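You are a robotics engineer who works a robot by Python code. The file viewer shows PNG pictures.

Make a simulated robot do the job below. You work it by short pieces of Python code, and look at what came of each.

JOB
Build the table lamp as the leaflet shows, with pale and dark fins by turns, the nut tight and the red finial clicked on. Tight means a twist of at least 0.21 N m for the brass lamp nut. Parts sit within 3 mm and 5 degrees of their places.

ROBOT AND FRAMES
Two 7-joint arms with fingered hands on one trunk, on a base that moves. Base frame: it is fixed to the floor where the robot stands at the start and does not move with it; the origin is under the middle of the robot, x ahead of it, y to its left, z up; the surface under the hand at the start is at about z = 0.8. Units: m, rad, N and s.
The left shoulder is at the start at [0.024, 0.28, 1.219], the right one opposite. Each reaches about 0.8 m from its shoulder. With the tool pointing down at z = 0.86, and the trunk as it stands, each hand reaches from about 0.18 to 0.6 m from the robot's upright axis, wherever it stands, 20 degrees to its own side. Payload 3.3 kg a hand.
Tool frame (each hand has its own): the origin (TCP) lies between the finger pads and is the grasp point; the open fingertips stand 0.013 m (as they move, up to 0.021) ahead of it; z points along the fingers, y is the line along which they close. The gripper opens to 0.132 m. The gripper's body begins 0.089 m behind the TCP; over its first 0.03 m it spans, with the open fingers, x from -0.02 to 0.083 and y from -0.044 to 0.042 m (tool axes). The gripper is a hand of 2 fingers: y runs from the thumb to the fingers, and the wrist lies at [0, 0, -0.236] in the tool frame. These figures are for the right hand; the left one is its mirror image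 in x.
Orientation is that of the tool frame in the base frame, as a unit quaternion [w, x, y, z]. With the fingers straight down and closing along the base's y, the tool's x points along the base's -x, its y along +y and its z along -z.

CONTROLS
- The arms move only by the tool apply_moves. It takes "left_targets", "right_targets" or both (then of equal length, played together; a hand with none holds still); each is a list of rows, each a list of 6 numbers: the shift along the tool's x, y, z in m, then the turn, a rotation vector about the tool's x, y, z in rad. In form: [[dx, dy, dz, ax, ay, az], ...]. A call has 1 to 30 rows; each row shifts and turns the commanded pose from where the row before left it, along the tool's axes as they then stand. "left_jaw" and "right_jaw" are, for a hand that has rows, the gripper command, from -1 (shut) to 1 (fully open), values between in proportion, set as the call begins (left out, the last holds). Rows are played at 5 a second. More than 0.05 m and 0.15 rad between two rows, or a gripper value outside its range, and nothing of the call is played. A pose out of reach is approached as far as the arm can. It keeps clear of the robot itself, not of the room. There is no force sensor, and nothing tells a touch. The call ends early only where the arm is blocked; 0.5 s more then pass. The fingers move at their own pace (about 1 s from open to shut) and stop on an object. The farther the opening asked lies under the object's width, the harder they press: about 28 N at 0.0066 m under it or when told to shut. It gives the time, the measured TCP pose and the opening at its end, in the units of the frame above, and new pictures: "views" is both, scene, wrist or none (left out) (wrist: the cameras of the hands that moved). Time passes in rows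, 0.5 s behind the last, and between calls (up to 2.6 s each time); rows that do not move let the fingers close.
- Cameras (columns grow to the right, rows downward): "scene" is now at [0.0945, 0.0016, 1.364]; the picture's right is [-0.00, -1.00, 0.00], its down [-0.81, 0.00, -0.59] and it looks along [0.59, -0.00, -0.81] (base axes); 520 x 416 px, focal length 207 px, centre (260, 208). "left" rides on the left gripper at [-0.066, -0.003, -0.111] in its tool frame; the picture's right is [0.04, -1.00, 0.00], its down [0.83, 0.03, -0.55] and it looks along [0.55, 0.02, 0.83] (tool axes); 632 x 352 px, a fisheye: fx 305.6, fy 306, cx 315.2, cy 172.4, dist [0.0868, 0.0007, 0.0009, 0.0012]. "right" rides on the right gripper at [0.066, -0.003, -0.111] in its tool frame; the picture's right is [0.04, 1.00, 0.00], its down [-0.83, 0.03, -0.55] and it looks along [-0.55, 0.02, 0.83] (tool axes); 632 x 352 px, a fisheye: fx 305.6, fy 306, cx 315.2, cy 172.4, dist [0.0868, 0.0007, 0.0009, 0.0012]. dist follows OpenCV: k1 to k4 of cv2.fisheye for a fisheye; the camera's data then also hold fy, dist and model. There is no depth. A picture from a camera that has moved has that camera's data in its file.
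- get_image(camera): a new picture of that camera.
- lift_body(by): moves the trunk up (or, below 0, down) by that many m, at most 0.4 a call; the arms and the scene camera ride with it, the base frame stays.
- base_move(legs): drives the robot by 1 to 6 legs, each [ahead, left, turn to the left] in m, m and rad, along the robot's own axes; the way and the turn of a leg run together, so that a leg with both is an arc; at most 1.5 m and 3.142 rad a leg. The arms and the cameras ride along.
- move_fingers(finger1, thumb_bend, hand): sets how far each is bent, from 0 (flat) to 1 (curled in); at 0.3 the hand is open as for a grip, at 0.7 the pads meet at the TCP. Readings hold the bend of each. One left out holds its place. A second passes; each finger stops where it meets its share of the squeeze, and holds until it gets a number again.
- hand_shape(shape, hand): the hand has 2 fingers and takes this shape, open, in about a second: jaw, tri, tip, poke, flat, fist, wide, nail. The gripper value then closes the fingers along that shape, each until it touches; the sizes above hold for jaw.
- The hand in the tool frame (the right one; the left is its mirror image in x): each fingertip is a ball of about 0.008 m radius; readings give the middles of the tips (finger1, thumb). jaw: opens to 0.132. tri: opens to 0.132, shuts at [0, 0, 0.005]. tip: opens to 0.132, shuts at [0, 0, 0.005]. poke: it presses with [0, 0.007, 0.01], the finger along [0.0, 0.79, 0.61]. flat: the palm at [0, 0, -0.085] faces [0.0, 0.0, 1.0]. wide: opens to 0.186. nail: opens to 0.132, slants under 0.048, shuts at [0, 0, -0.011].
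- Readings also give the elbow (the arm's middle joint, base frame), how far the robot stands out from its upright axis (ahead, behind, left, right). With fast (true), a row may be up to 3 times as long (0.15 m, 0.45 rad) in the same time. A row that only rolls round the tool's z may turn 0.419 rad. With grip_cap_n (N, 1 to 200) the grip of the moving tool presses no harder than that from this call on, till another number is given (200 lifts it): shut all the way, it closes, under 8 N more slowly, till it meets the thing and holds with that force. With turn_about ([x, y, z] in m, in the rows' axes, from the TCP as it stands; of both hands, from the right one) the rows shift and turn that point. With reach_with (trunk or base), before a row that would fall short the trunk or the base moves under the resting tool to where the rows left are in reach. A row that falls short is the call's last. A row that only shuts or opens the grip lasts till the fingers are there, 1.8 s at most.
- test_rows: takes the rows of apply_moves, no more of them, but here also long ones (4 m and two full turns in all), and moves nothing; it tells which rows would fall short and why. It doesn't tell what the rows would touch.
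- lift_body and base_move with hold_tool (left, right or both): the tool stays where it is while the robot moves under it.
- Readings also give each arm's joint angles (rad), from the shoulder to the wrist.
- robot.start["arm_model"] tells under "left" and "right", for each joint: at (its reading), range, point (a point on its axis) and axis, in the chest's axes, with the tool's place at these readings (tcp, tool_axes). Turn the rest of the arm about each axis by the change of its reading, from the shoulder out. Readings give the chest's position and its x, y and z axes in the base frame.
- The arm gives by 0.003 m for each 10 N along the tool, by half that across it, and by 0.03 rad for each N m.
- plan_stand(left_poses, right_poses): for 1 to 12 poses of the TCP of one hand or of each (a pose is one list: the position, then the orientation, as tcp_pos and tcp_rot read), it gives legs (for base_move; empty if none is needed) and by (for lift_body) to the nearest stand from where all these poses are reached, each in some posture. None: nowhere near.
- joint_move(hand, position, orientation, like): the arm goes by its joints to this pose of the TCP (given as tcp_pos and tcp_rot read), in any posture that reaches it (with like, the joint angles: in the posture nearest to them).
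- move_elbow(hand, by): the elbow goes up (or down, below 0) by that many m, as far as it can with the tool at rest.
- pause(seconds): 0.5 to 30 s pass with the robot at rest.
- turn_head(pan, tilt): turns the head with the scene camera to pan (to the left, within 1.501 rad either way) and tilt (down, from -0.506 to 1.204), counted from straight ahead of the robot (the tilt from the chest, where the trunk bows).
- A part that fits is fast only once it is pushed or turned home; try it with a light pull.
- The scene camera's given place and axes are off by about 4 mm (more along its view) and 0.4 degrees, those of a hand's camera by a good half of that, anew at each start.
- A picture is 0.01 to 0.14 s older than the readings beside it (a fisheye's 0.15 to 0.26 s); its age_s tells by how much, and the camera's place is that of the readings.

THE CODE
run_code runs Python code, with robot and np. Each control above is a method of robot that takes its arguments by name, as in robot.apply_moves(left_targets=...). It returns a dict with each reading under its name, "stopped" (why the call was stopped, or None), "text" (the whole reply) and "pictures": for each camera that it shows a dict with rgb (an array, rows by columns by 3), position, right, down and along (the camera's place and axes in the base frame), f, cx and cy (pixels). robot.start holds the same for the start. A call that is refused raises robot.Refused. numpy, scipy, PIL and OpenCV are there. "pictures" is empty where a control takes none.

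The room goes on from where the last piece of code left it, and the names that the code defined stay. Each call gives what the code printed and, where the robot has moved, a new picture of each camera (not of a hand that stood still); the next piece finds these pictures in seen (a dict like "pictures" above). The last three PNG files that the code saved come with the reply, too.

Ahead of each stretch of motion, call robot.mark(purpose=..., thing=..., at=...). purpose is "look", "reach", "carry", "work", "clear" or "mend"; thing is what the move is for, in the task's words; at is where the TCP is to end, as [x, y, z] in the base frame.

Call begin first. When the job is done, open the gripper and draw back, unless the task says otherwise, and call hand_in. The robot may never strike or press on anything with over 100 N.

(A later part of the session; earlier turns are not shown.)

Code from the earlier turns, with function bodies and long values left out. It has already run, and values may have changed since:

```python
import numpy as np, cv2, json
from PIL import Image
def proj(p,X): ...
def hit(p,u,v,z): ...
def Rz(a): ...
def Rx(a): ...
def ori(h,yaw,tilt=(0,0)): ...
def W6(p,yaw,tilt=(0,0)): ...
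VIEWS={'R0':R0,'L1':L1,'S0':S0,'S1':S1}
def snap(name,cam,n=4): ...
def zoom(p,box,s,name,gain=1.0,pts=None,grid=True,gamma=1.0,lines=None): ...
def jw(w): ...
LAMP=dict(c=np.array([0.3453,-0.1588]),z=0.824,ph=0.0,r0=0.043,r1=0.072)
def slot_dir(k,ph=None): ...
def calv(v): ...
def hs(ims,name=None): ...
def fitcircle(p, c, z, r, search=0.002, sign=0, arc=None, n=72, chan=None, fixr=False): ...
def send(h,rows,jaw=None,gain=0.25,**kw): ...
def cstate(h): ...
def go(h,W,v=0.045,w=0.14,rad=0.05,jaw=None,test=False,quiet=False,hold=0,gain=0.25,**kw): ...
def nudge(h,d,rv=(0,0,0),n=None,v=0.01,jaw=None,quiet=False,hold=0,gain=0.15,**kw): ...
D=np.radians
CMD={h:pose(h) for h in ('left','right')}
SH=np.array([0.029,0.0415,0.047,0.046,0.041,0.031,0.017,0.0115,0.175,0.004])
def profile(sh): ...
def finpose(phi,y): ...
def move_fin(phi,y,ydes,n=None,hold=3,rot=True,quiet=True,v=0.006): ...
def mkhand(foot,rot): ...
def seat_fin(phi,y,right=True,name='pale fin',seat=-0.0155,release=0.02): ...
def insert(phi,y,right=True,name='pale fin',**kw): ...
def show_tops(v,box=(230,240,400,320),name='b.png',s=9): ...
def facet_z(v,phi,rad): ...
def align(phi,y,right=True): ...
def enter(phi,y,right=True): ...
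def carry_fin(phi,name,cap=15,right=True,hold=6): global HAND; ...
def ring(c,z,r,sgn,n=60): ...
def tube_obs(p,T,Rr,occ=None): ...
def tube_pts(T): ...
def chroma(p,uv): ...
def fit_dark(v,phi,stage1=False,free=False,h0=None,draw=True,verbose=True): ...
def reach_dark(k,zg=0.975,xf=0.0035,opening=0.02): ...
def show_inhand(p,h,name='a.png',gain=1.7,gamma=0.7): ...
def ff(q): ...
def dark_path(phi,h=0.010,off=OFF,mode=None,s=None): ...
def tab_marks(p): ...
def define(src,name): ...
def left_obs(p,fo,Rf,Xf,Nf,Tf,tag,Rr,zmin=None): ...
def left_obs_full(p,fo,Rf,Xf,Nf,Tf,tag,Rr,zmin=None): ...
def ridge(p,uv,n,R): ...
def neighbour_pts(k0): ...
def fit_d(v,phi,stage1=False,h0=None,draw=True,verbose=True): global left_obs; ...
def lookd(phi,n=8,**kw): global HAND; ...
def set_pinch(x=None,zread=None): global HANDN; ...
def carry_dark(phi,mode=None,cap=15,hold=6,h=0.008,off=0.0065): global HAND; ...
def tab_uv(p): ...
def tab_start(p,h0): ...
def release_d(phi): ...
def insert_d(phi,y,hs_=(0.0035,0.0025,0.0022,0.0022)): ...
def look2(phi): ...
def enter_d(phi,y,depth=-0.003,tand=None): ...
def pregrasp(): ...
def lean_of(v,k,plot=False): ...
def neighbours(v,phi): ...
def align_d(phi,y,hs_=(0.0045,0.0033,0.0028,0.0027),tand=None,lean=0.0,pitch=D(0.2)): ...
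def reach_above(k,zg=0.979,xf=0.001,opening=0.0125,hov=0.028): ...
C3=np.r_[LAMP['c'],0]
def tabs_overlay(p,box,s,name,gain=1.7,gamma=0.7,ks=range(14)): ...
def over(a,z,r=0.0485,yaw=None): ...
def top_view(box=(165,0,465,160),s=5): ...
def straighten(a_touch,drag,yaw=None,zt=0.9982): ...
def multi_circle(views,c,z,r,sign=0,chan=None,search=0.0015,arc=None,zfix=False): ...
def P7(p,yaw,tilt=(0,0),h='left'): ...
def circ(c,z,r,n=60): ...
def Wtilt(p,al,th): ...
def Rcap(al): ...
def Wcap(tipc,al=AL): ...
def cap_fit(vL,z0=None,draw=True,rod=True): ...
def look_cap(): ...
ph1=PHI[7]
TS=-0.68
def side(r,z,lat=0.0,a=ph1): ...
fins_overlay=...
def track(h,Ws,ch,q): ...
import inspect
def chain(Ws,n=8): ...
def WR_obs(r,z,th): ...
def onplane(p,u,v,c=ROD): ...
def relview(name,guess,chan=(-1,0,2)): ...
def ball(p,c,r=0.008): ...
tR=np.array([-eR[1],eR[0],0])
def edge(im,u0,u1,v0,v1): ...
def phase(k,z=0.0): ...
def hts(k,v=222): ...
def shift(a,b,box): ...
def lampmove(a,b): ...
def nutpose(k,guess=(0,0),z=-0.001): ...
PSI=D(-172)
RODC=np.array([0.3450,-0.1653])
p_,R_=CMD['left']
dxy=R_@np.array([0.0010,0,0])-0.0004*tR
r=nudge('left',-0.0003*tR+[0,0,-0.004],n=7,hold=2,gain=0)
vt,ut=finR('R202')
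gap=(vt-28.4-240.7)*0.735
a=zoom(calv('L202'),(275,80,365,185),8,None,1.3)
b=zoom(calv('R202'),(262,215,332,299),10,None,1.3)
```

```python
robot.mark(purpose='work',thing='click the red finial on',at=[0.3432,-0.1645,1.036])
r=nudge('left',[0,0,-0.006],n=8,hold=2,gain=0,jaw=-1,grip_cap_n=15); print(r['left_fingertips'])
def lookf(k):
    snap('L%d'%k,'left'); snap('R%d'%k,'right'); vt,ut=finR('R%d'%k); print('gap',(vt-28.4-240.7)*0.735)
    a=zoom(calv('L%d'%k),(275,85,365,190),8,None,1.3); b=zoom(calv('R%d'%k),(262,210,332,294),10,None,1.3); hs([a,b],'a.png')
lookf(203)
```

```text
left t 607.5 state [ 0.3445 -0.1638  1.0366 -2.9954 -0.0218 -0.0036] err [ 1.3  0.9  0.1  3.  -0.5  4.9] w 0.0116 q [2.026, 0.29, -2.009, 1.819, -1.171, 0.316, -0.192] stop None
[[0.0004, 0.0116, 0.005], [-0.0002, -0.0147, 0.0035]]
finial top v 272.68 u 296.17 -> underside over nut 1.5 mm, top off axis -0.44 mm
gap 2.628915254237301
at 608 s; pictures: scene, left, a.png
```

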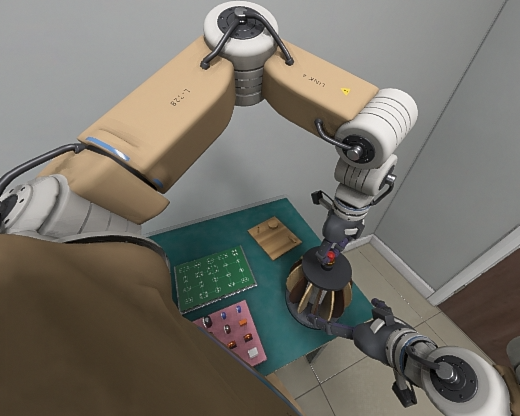

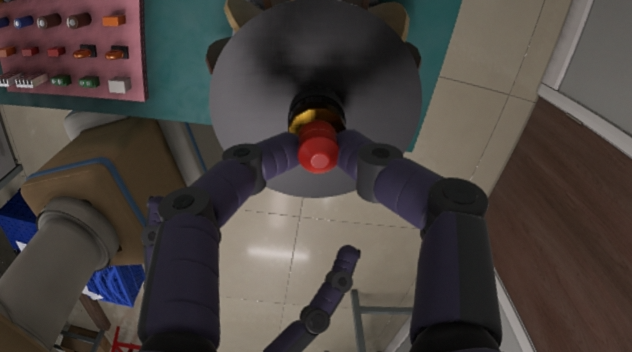

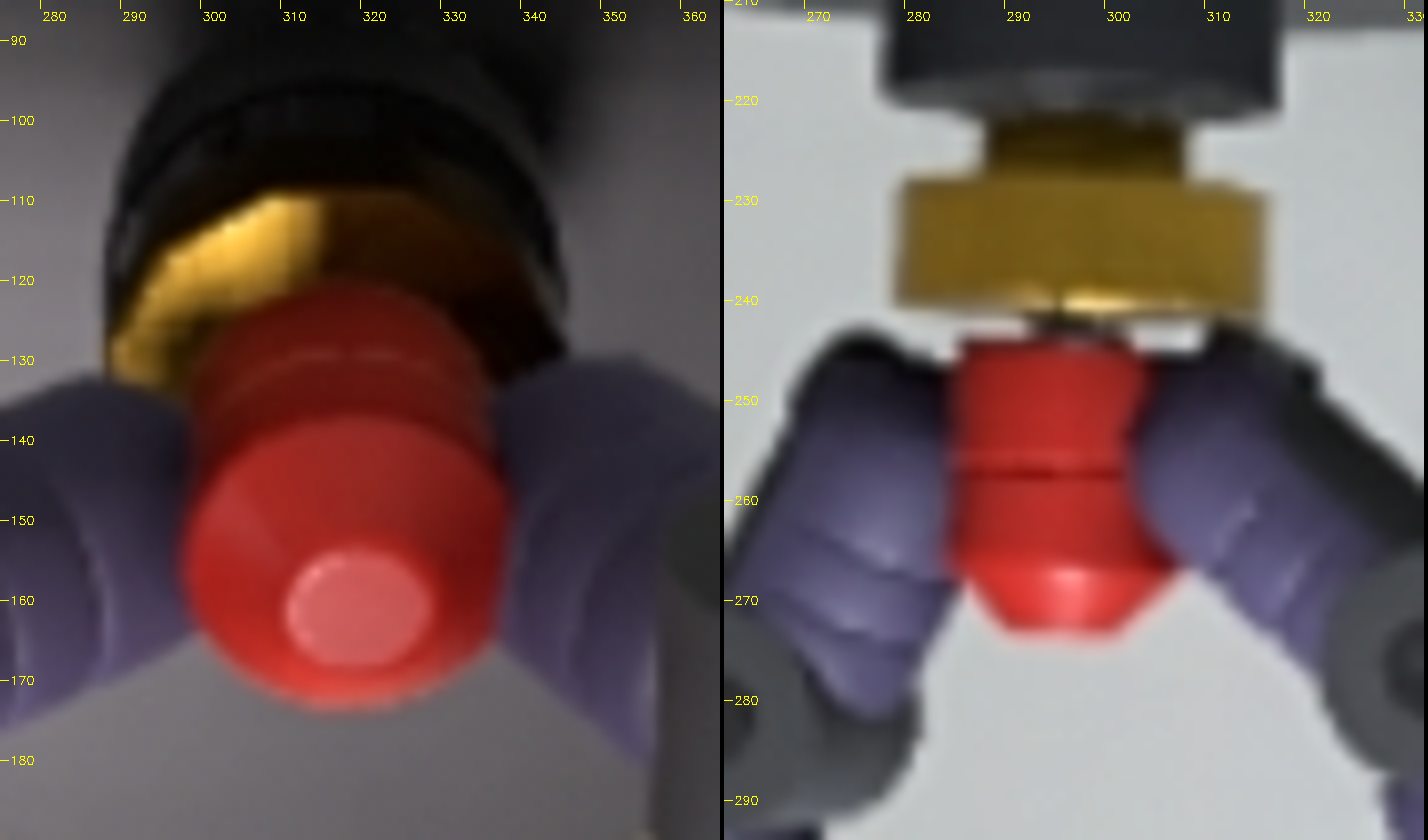

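```python
r=nudge('left',[0,0,-0.0035],n=4,hold=2,gain=0); print(r['left_fingertips'])
lookf(204); lampmove('R202','R204')
```

```text
left t 608.8 state [ 0.3444 -0.1633  1.0368 -2.9954 -0.0218 -0.0036] err [ 1.2  1.4  3.8  3.  -0.5  4.9] w 0.0117 q [2.021, 0.286, -2.011, 1.81, -1.171, 0.316, -0.197] stop None
[[0.0004, 0.0116, 0.005], [-0.0002, -0.0147, 0.0035]]
finial top v 272.32 u 296.17 -> underside over nut 1.3 mm, top off axis -0.45 mm
gap 2.3683210802700865
board [-0.35  0.02] fins low [-0.53  0.03] fins high [-0.58 -0.21]
at 609 s; pictures: scene, a.png
```

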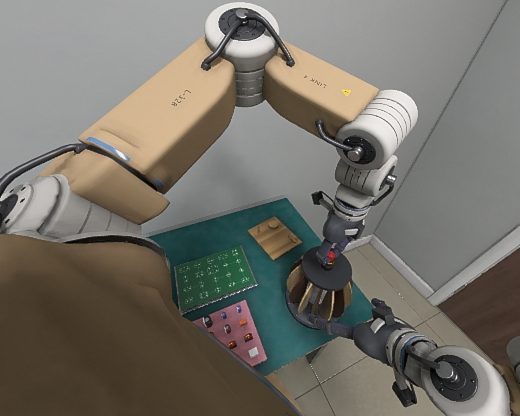

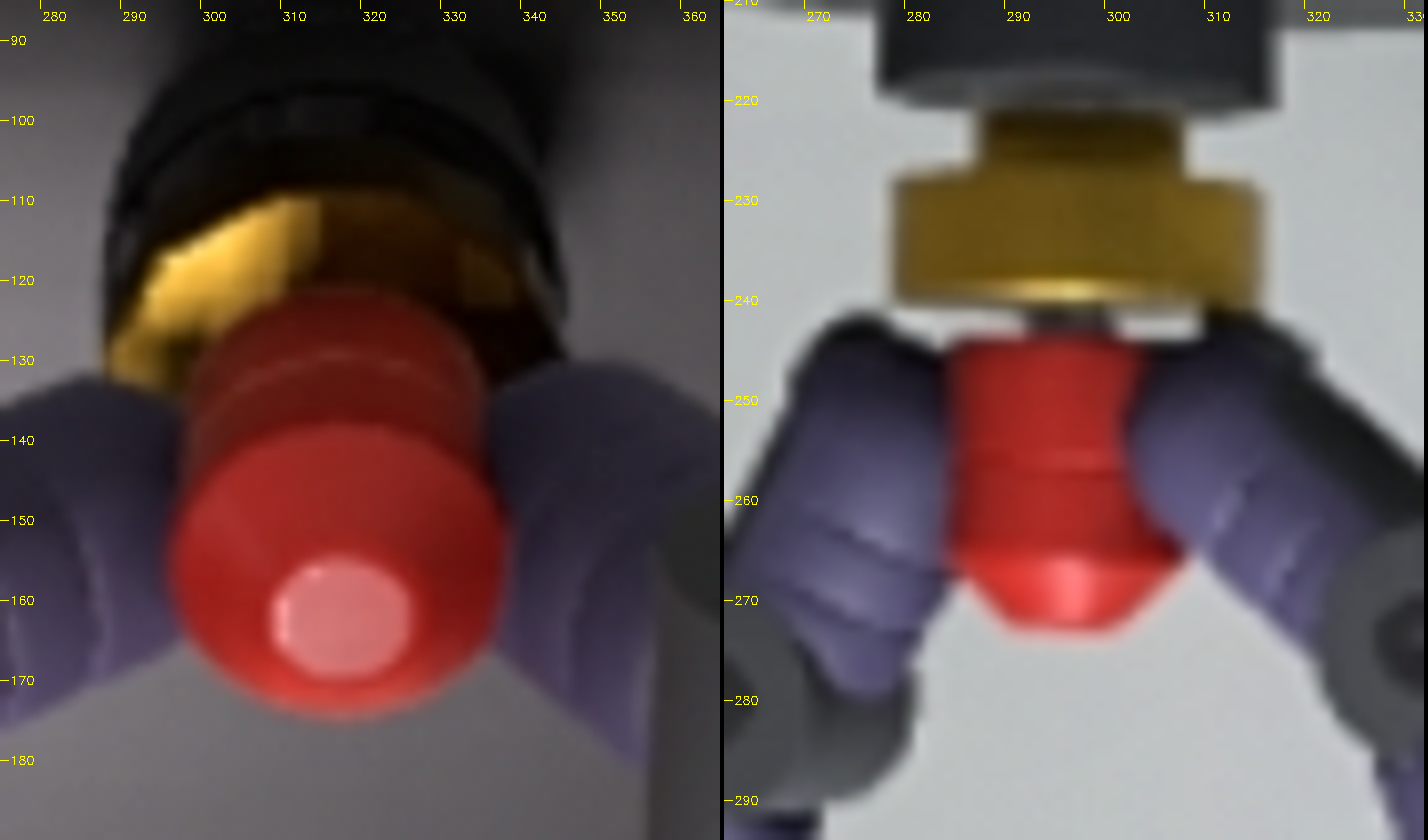

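```python
robot.mark(purpose='work',thing='light pull on the red finial',at=[0.3432,-0.1645,1.042])
r=nudge('left',[0,0,0.004],n=3,hold=1,gain=0,jaw=-1,grip_cap_n=2); print(r['left_fingertips'])
r=nudge('left',[0,0,0.0045],n=5,hold=2,gain=0); print(r['left_fingertips'])
lookf(205); lampmove('R202','R205')
```

```text
left t 609.8 state [ 0.3445 -0.1643  1.0374 -2.9954 -0.0218 -0.0036] err [ 1.3  0.4  0.4  3.  -0.5  4.9] w 0.0126 q [2.026, 0.29, -2.007, 1.817, -1.175, 0.318, -0.194] stop None
[[-0.0003, 0.0135, 0.0044], [0.0, -0.0155, 0.0036]]
left t 611.3 state [ 0.3434 -0.1629  1.0405 -2.9954 -0.0218 -0.0036] err [ 0.2  1.8 -1.   3.  -0.5  4.9] w 0.0115 q [2.053, 0.284, -2.028, 1.824, -1.152, 0.337, -0.182] stop None
[[-0.0003, 0.0135, 0.0044], [-0.0002, -0.0164, 0.0046]]
finial top v 272.60 u 296.61 -> underside over nut 1.5 mm, top off axis -0.12 mm
gap 2.570644157369349
board [-0.04 -0.06] fins low [-0.15  0.11] fins high [-0.13  0.01]
at 611 s; pictures: scene, left, a.png
```

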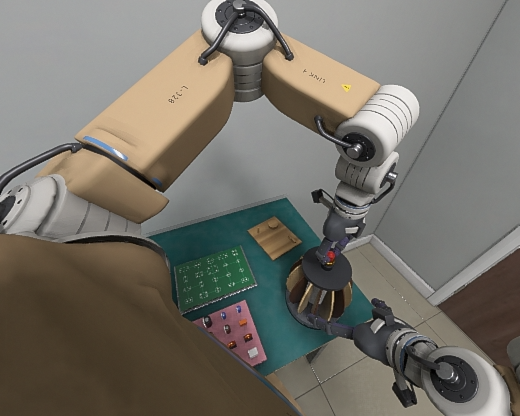

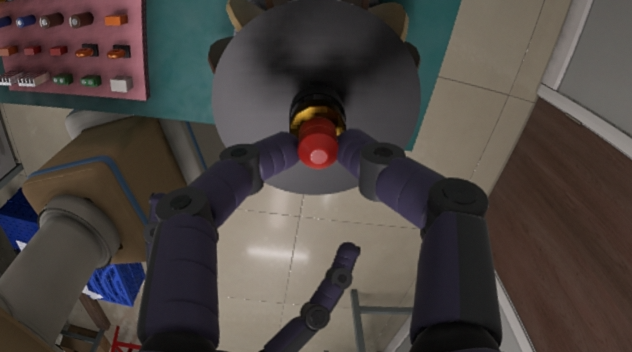

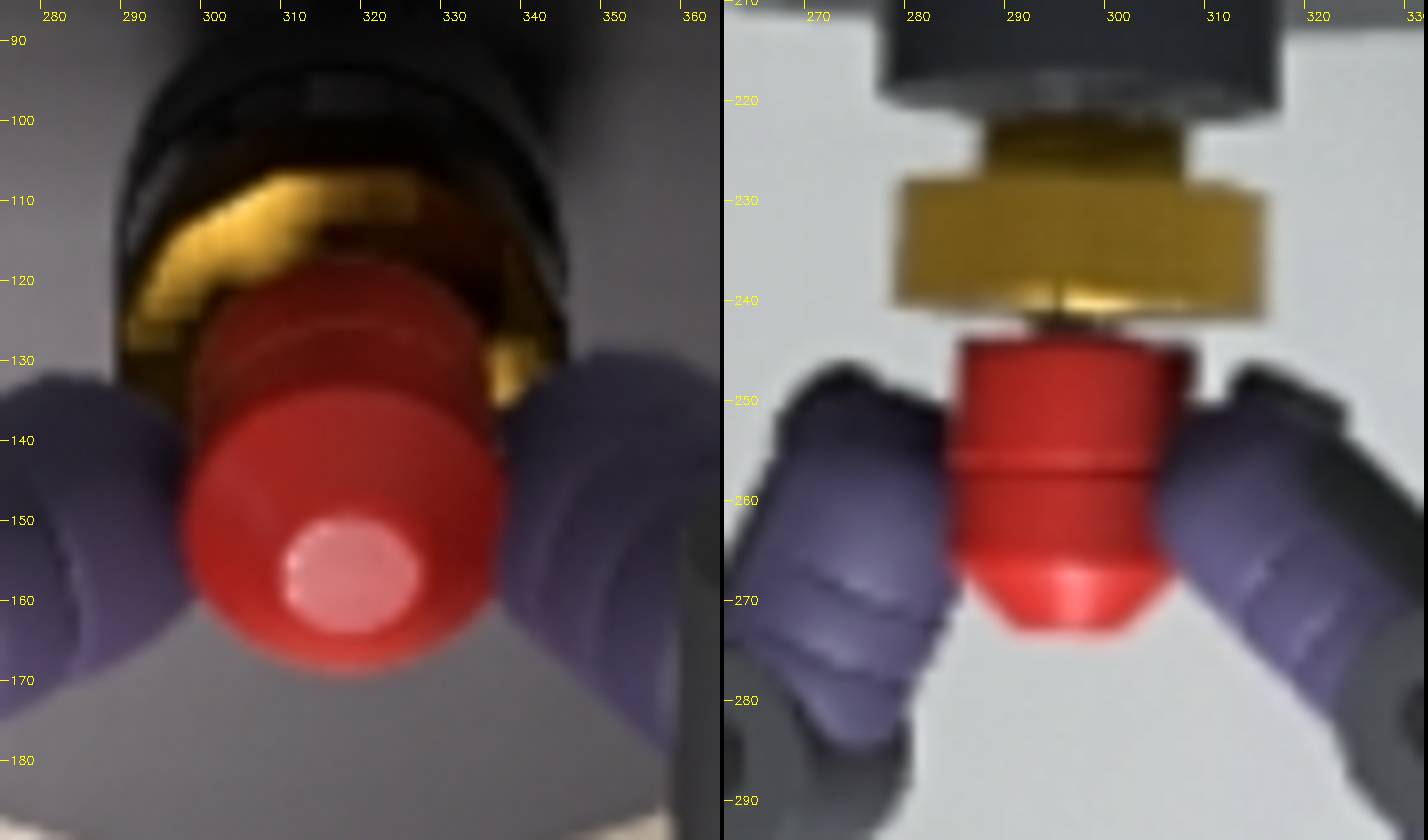

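```python
robot.mark(purpose='clear',thing='red finial and lamp',at=[0.52,-0.14,1.05])
s=cstate('left')
W=[W6([s[0],s[1],1.085],PSI),W6([0.44,-0.155,1.085],PSI,(0,0.1)),W6([0.52,-0.14,1.04],PSI,(0,0.25))]
print(ori('left',PSI,(0,0.25))[:,2])
if go('left',W,v=0.03,w=0.1,rad=[0.02,0.04],test=True):
    r=send('left',[np.zeros(6)],jw(0.04),0.0,grip_cap_n=200)
    r=go('left',W,v=0.03,w=0.1,rad=[0.02,0.04],jaw=1.0,hold=1)
snap('L206','left'); snap('R206','right'); snap('S206','scene'); finR('R206')
zoom(calv('L206'),(200,60,440,330),4,'a.png',1.6,gamma=0.8)
zoom(calv('R206'),(180,0,420,290),3.6,'b.png',1.5,gamma=0.85)
zoom(VIEWS['S206'],(270,235,370,340),9,'c.png',1.5)
```

```text
[-0.2474  0.     -0.9689]
9 rows every row is in reach
left t 614.9 state [ 0.5224 -0.1385  1.0387 -3.0064 -0.0008  0.2492] err [ 2.4  1.5 -1.3 -1.9 -0.8 -4.2] w 0.1316 q [2.07, 0.806, -2.208, 1.58, -1.171, 0.548, -0.939] stop None
finial top v 273.33 u 296.97 -> underside over nut 2.0 mm, top off axis 0.15 mm
at 615 s; pictures: scene, left, a.png, b.png, c.png
```

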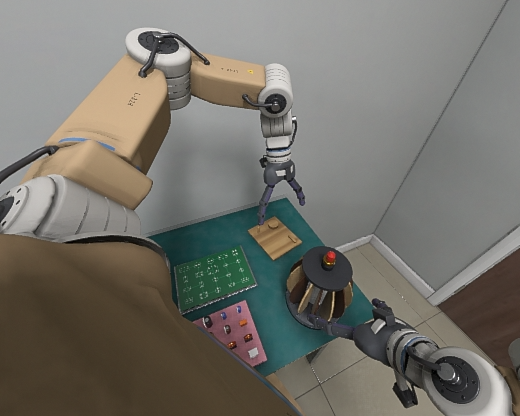

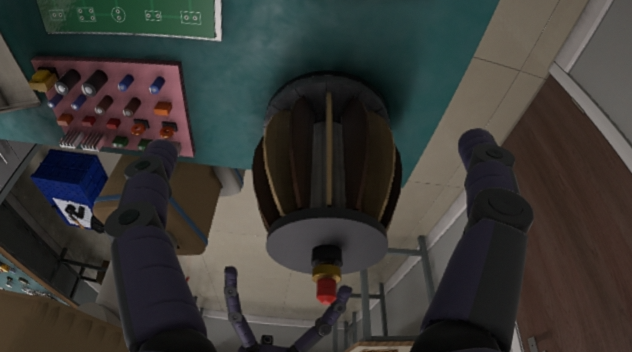

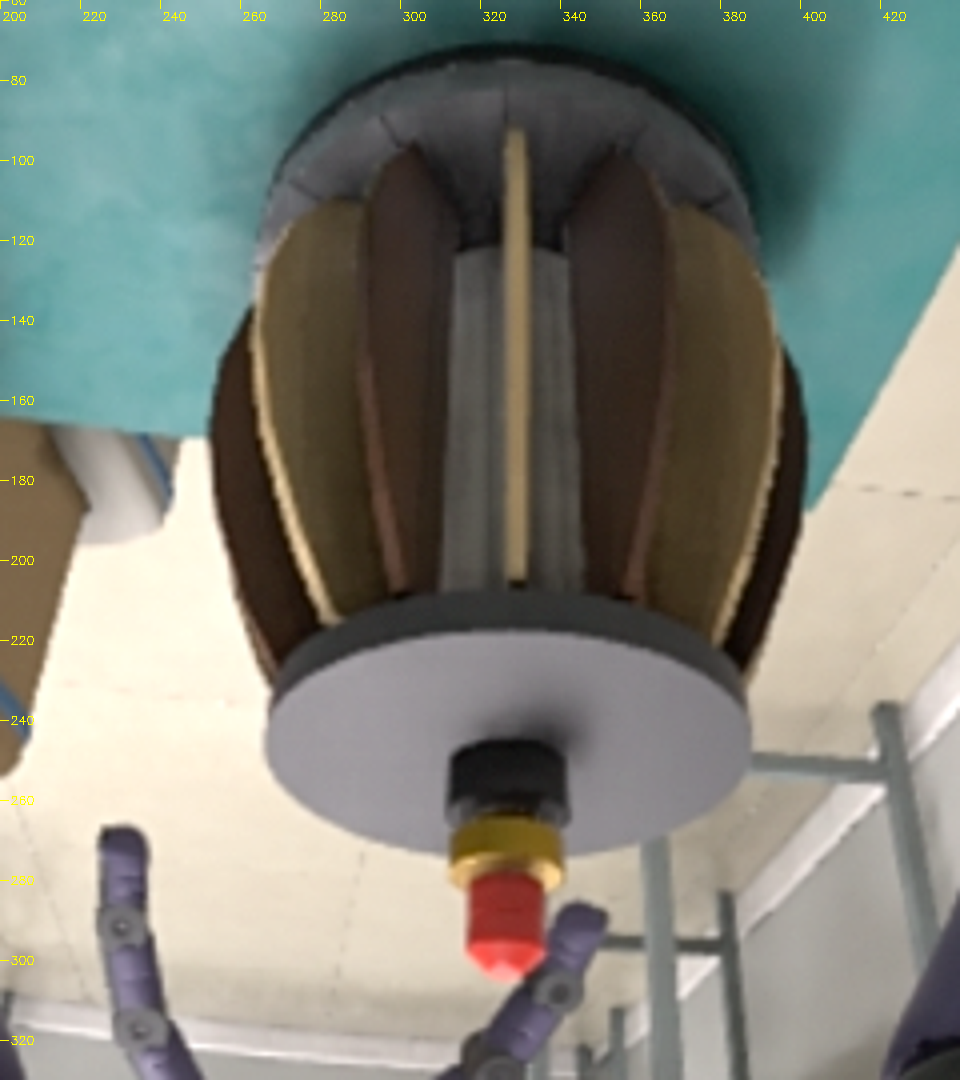

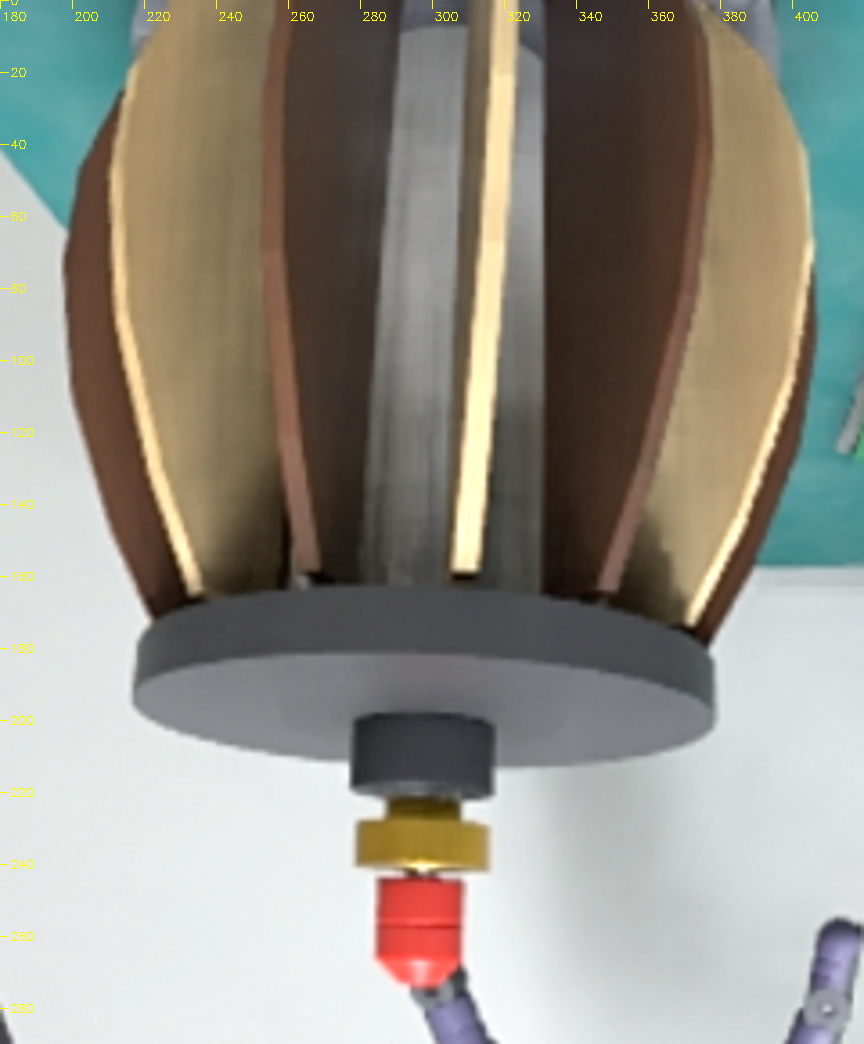

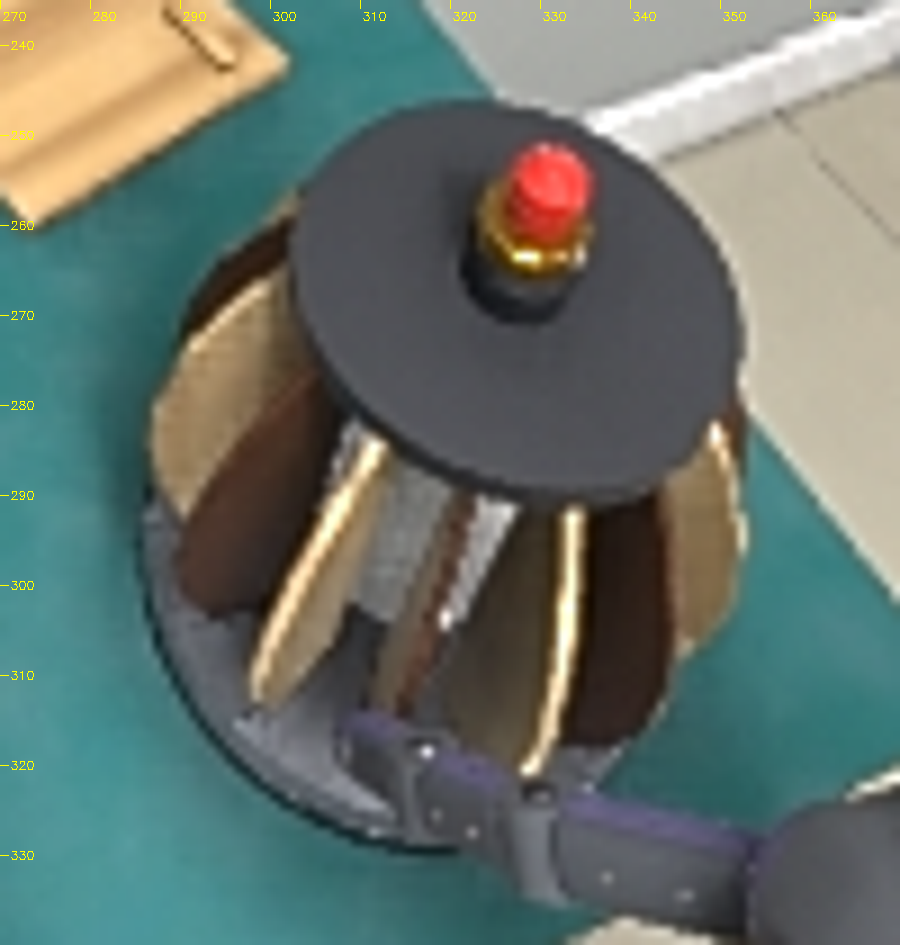

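```python
def unmove(p,c_new,dth):
    q=dict(p); Ri=Rz(-dth); c0=np.r_[LAMP['c'][:2],0]
    q['position']=c0+Ri@(np.array(p['position'])-np.r_[c_new[:2],0])
    for k in ('right','down','along'): q[k]=Ri@np.array(p[k])
    return q
pl=calv('L206'); pr=calv('R206')
cl=hit(pl,326.7,243.5,0.991); cl,rl,el=fitcircle(pl,[0.345,-0.165],0.9912,0.0605,0.004,0); print(cl,rl,el)
cr=onplane(pr,297.6,219.5,c=RODC); print(cr, LAMP)
ims=[]
ph=lambda k: np.degrees(LAMP['ph']+k*2*np.pi/14)%360
ks_l=[k for k in range(14) if np.cos(D(ph(k)-8))>-0.05]; ks_r=[k for k in range(14) if np.cos(D(ph(k)-168))>0.1]
a=fins_overlay(unmove(pl,cl,D(-4)),(240,65,420,250),5.5,'a.png',ks=ks_l)
b=fins_overlay(unmove(pr,cr[:2],D(-4)),(185,0,420,200),4.5,'b.png',gain=1.3,gamma=0.85,ks=ks_r)
print(len(set(ks_l+ks_r)))
```

```text
[ 0.3437 -0.1651] 0.06013927290303996 0.24639676619985834
[ 0.3458 -0.1625  1.0057] {'c': array([ 0.3452, -0.1577]), 'z': np.float64(0.8252668664338193), 'ph': np.float64(0.15554204537001165), 'r0': 0.042, 'r1': 0.072}
13
at 615 s; pictures: a.png, b.png
```

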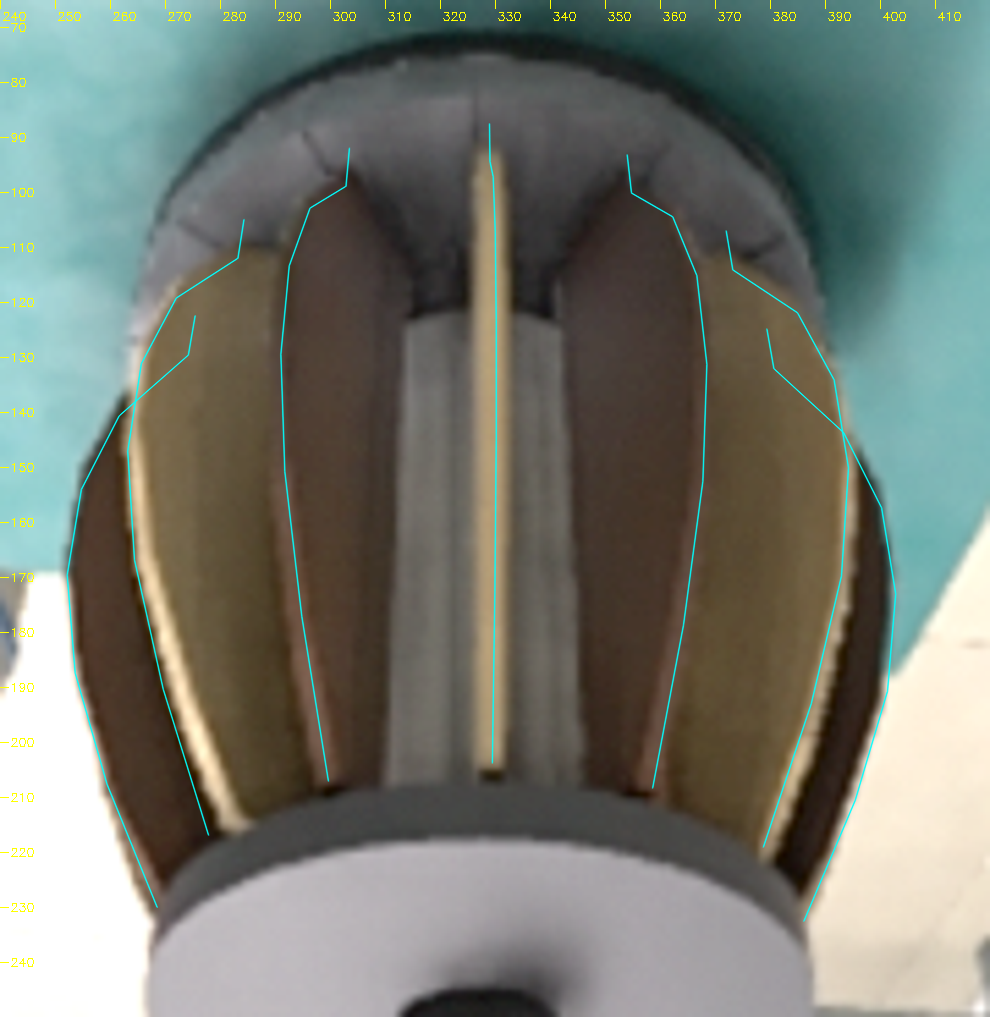

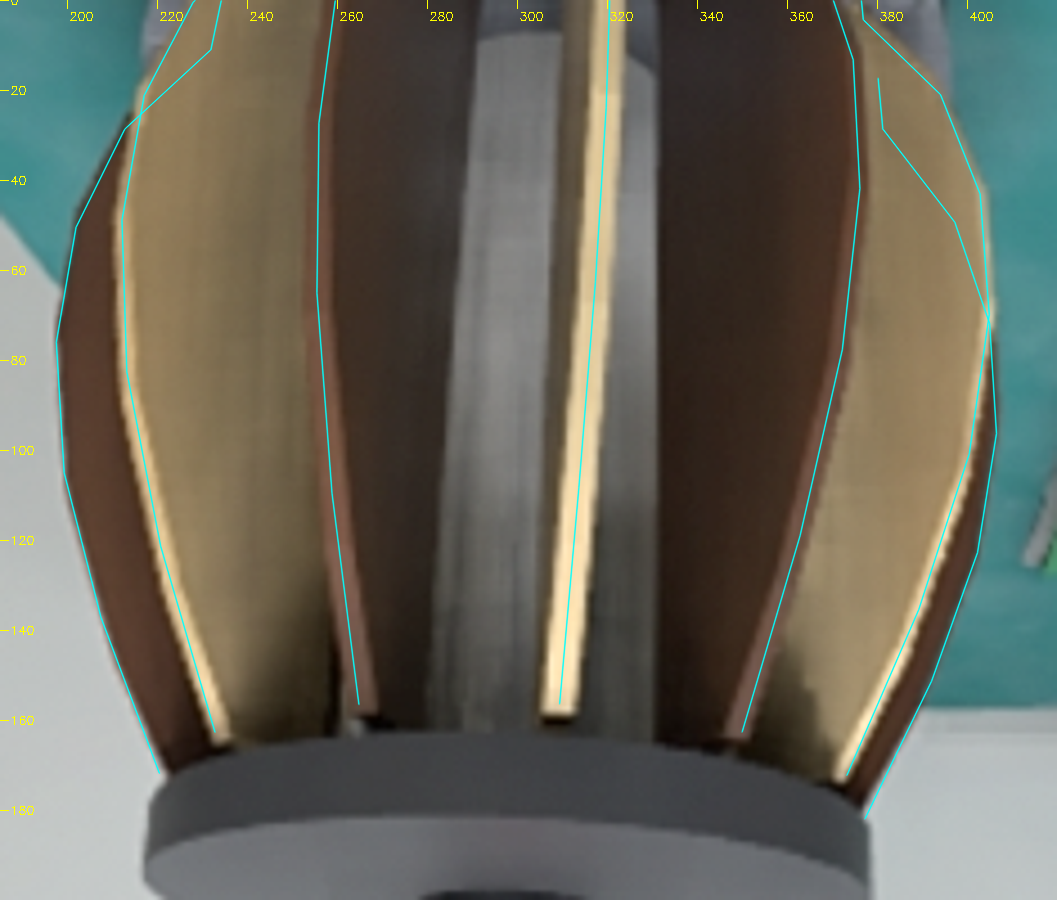

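```python
print(profile(SH))
print([round(ph(k)) for k in range(14)])
a=fins_overlay(calv('L148'),(190,0,450,300),3.2,'a.png',ks=[0,1,2,3,13])
ps=VIEWS['S206']; cs,rs,es=fitcircle(ps,[0.345,-0.165],0.9912,0.0605,0.008,0); print(cs,rs,es)
cs,rs,es=fitcircle(ps,cs,0.9912,rs,0.004,0); print(cs,rs,es)
b=fins_overlay(unmove(ps,cs,D(-4)),(275,235,365,335),10,'b.png',gain=1.3,gamma=0.85,ks=range(0,9))
c=fins_overlay(calv('L164'),(0,40,170,352),3.2,'c.png',ks=[12,13,0,1,2,3])
```

```text
[[0.     0.    ]
 [0.028  0.    ]
 [0.028  0.015 ]
 [0.0412 0.04  ]
 [0.0461 0.0649]
 [0.0453 0.0899]
 [0.0399 0.1148]
 [0.0303 0.1398]
 [0.018  0.1648]
 [0.0115 0.1648]
 [0.0115 0.1718]
 [0.0085 0.1748]
 [0.     0.1748]]
[9, 35, 60, 86, 112, 137, 163, 189, 215, 240, 266, 292, 317, 343]
[ 0.344  -0.1606] 0.06041122296457975 0.31534155420816024
[ 0.3439 -0.1605] 0.06038946567149106 0.28620890355241047
at 615 s; pictures: a.png, b.png, c.png
```

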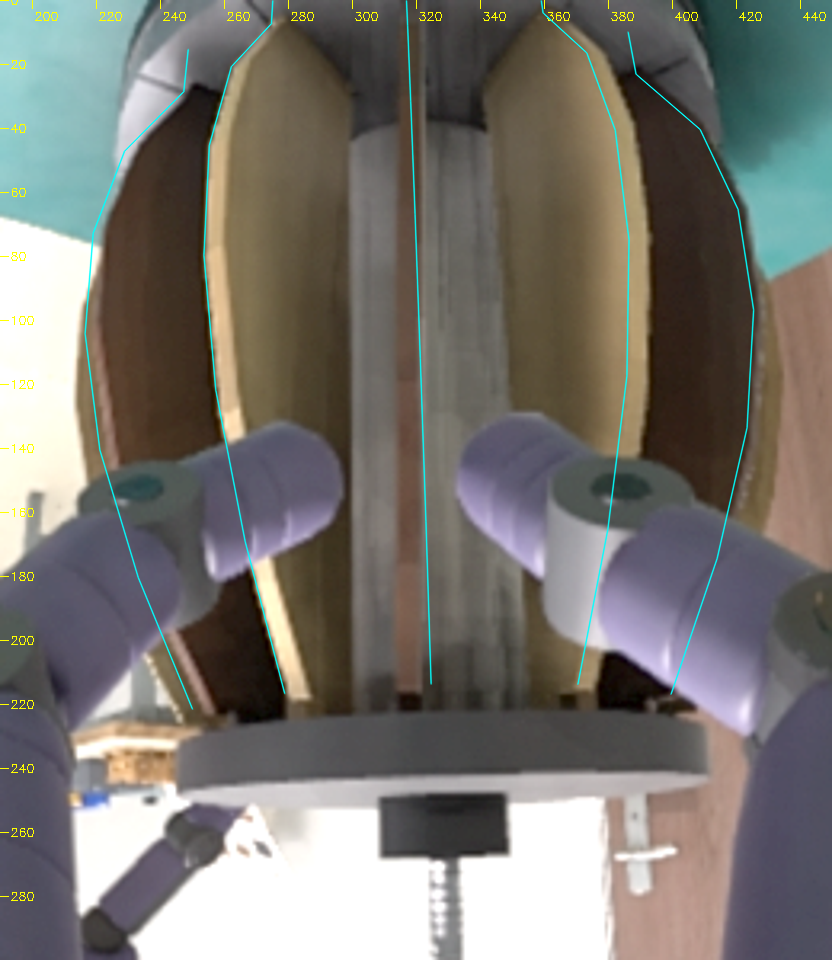

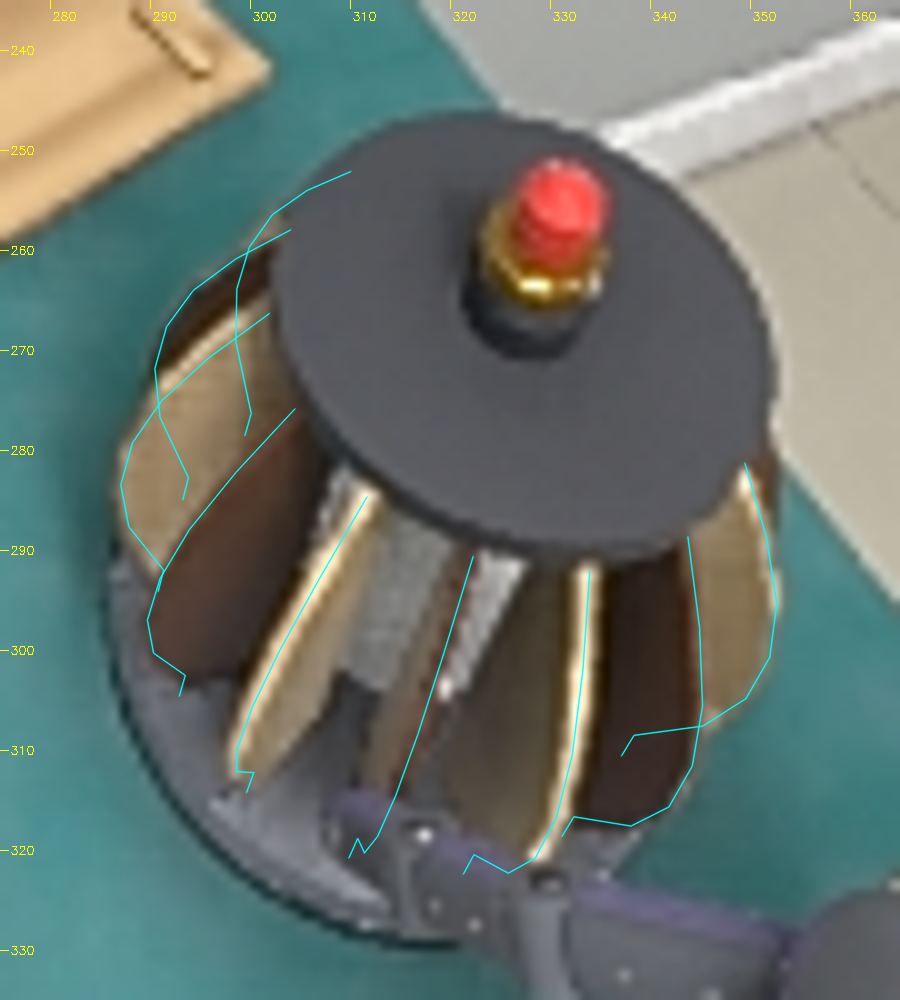

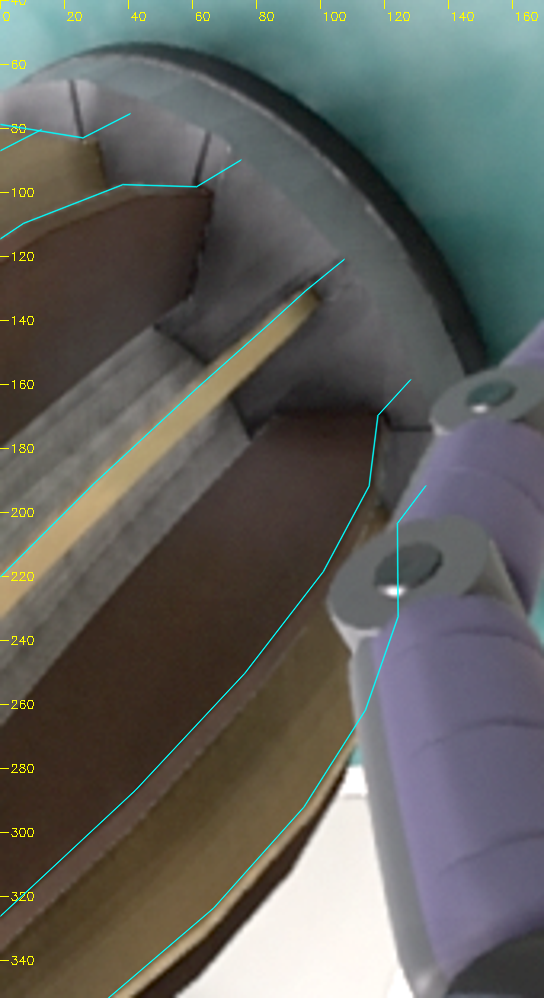

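```python
ims=[]
for k in ('L197','L205'):
    p=calv(k); c,rr,e=fitcircle(p,[0.345,-0.165],0.9912,0.0605,0.004,0,arc=(D(-110),D(120))); print(k,c,rr,e)
    ims.append(fins_overlay(unmove(p,c,D(-4)),(195,0,435,90),5,None,gain=1.6,gamma=0.7,ks=[11,12,13,0,1,2,3,4]))
Image.fromarray(np.vstack(ims)).save('a.png')
ims=[]
for k in ('L175','L168'):
    p=calv(k); c,rr,e=fitcircle(p,[0.3455,-0.158],0.9912,0.0605,0.004,0,arc=(D(-40),D(190)) if k=='L175' else (D(50),D(280))); print(k,c,rr,e)
    ims.append(fins_overlay(unmove(p,c,0),(195,0,435,90),5,None,gain=1.6,gamma=0.7,ks=range(14)))
Image.fromarray(np.vstack(ims)).save('b.png')
```

```text
L197 [ 0.3449 -0.1643] 0.06060300351812439 0.10262349638363143
L205 [ 0.3453 -0.1657] 0.06033408137665292 0.08930109851854745
L175 [ 0.3453 -0.1594] 0.06054490928816695 0.07705677146108286
L168 [ 0.3462 -0.1583] 0.0604564470595641 0.07541898088015281
at 615 s; pictures: a.png, b.png
```

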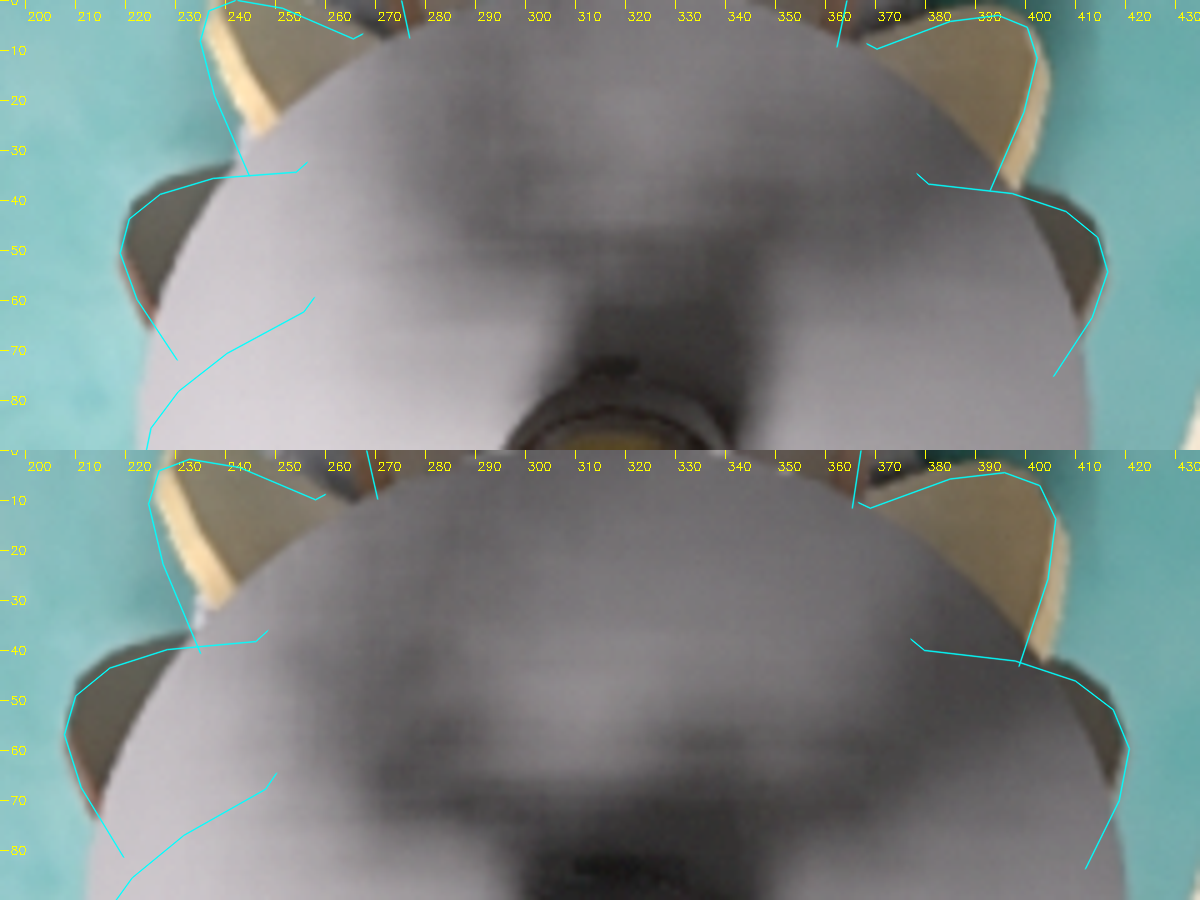

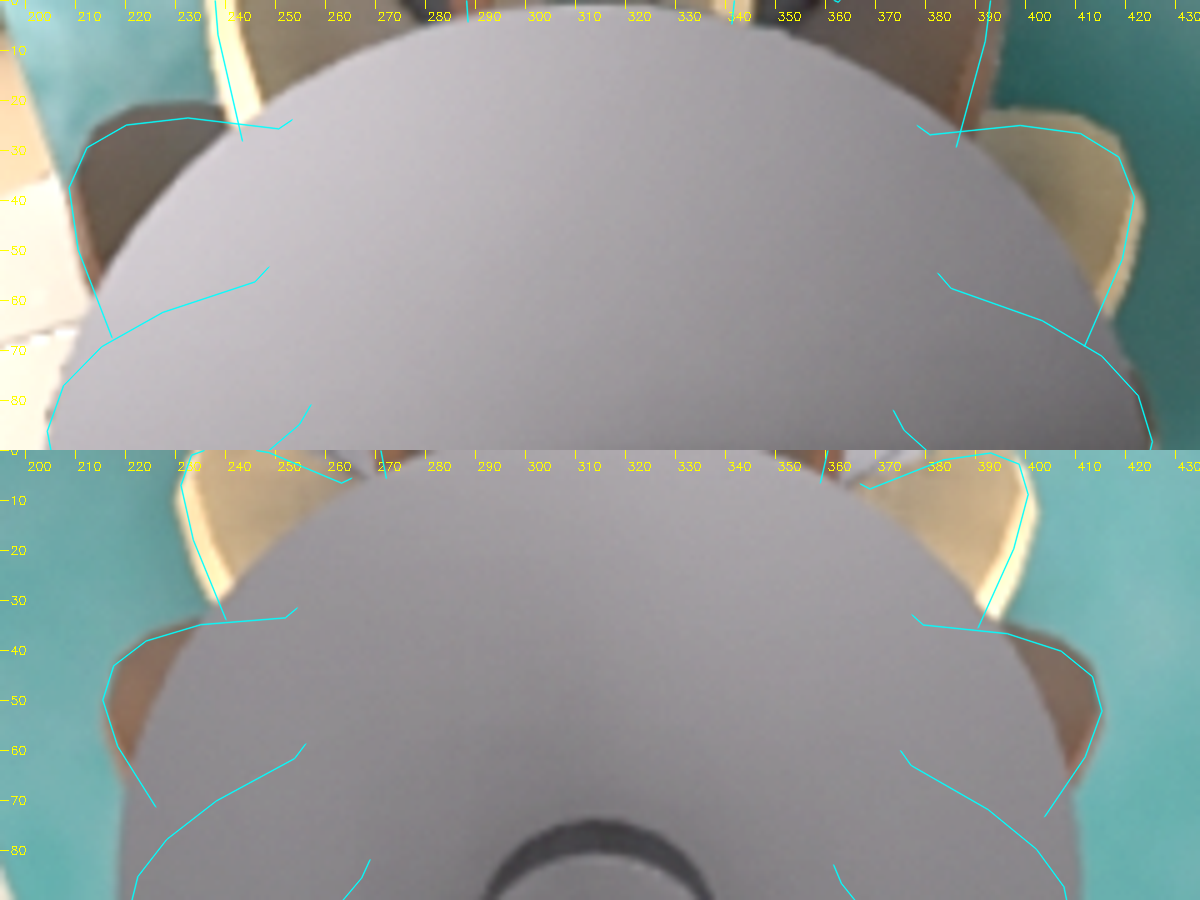

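```python
ims=[]
for k,arc in (('L193',(D(-190),D(40))),('L189',(D(-170),D(60))),('L188',(D(100),D(330)))):
    p=calv(k); c,rr,e=fitcircle(p,[0.345,-0.165],0.9912,0.0605,0.004,0,arc=arc); print(k,c,rr,e)
    ims.append(fins_overlay(unmove(p,c,D(-4)),(185,0,445,80),4.6,None,gain=1.7,gamma=0.65,ks=range(14)))
Image.fromarray(np.vstack(ims)).save('a.png')
def edge_lines(p,k,lean,rad=-0.7):
    Pf=profile(SH)[2:9]; o,Rf=finpose(LAMP['ph']+k*2*np.pi/14,np.array([0.0007,0,-0.0135,D(lean),D(rad),0]))
    return [proj(p,o+np.c_[Pf[:,0],np.full(len(Pf),y),Pf[:,1]]@Rf.T) for y in (-0.0015,0.0015)]
p5=calv('L205'); p5=unmove(p5,[0.3453,-0.1657],D(-4)); p6=unmove(pl,cl,D(-4)); p7=unmove(ps,cs,D(-4))
rows=[]
for lean in (1.5,2.2):
    rows.append(hs([zoom(p5,(215,0,265,50),9,None,1.4,gamma=0.8,lines=edge_lines(p5,2,lean)),zoom(p6,(250,110,310,225),3.9,None,1.6,gamma=0.7,lines=edge_lines(p6,2,lean)),zoom(p7,(280,255,312,300),10,None,1.3,lines=edge_lines(p7,2,lean))]))
Image.fromarray(np.vstack(rows)).save('b.png')
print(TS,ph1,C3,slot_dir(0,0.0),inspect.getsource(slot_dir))
```

```text
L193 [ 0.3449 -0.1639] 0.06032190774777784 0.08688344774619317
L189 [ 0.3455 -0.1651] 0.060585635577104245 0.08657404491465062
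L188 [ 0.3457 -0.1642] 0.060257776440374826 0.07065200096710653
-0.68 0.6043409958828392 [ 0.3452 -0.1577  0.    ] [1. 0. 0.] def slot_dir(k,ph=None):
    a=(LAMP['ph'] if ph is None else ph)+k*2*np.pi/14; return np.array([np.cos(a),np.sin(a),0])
at 615 s; pictures: a.png, b.png
```

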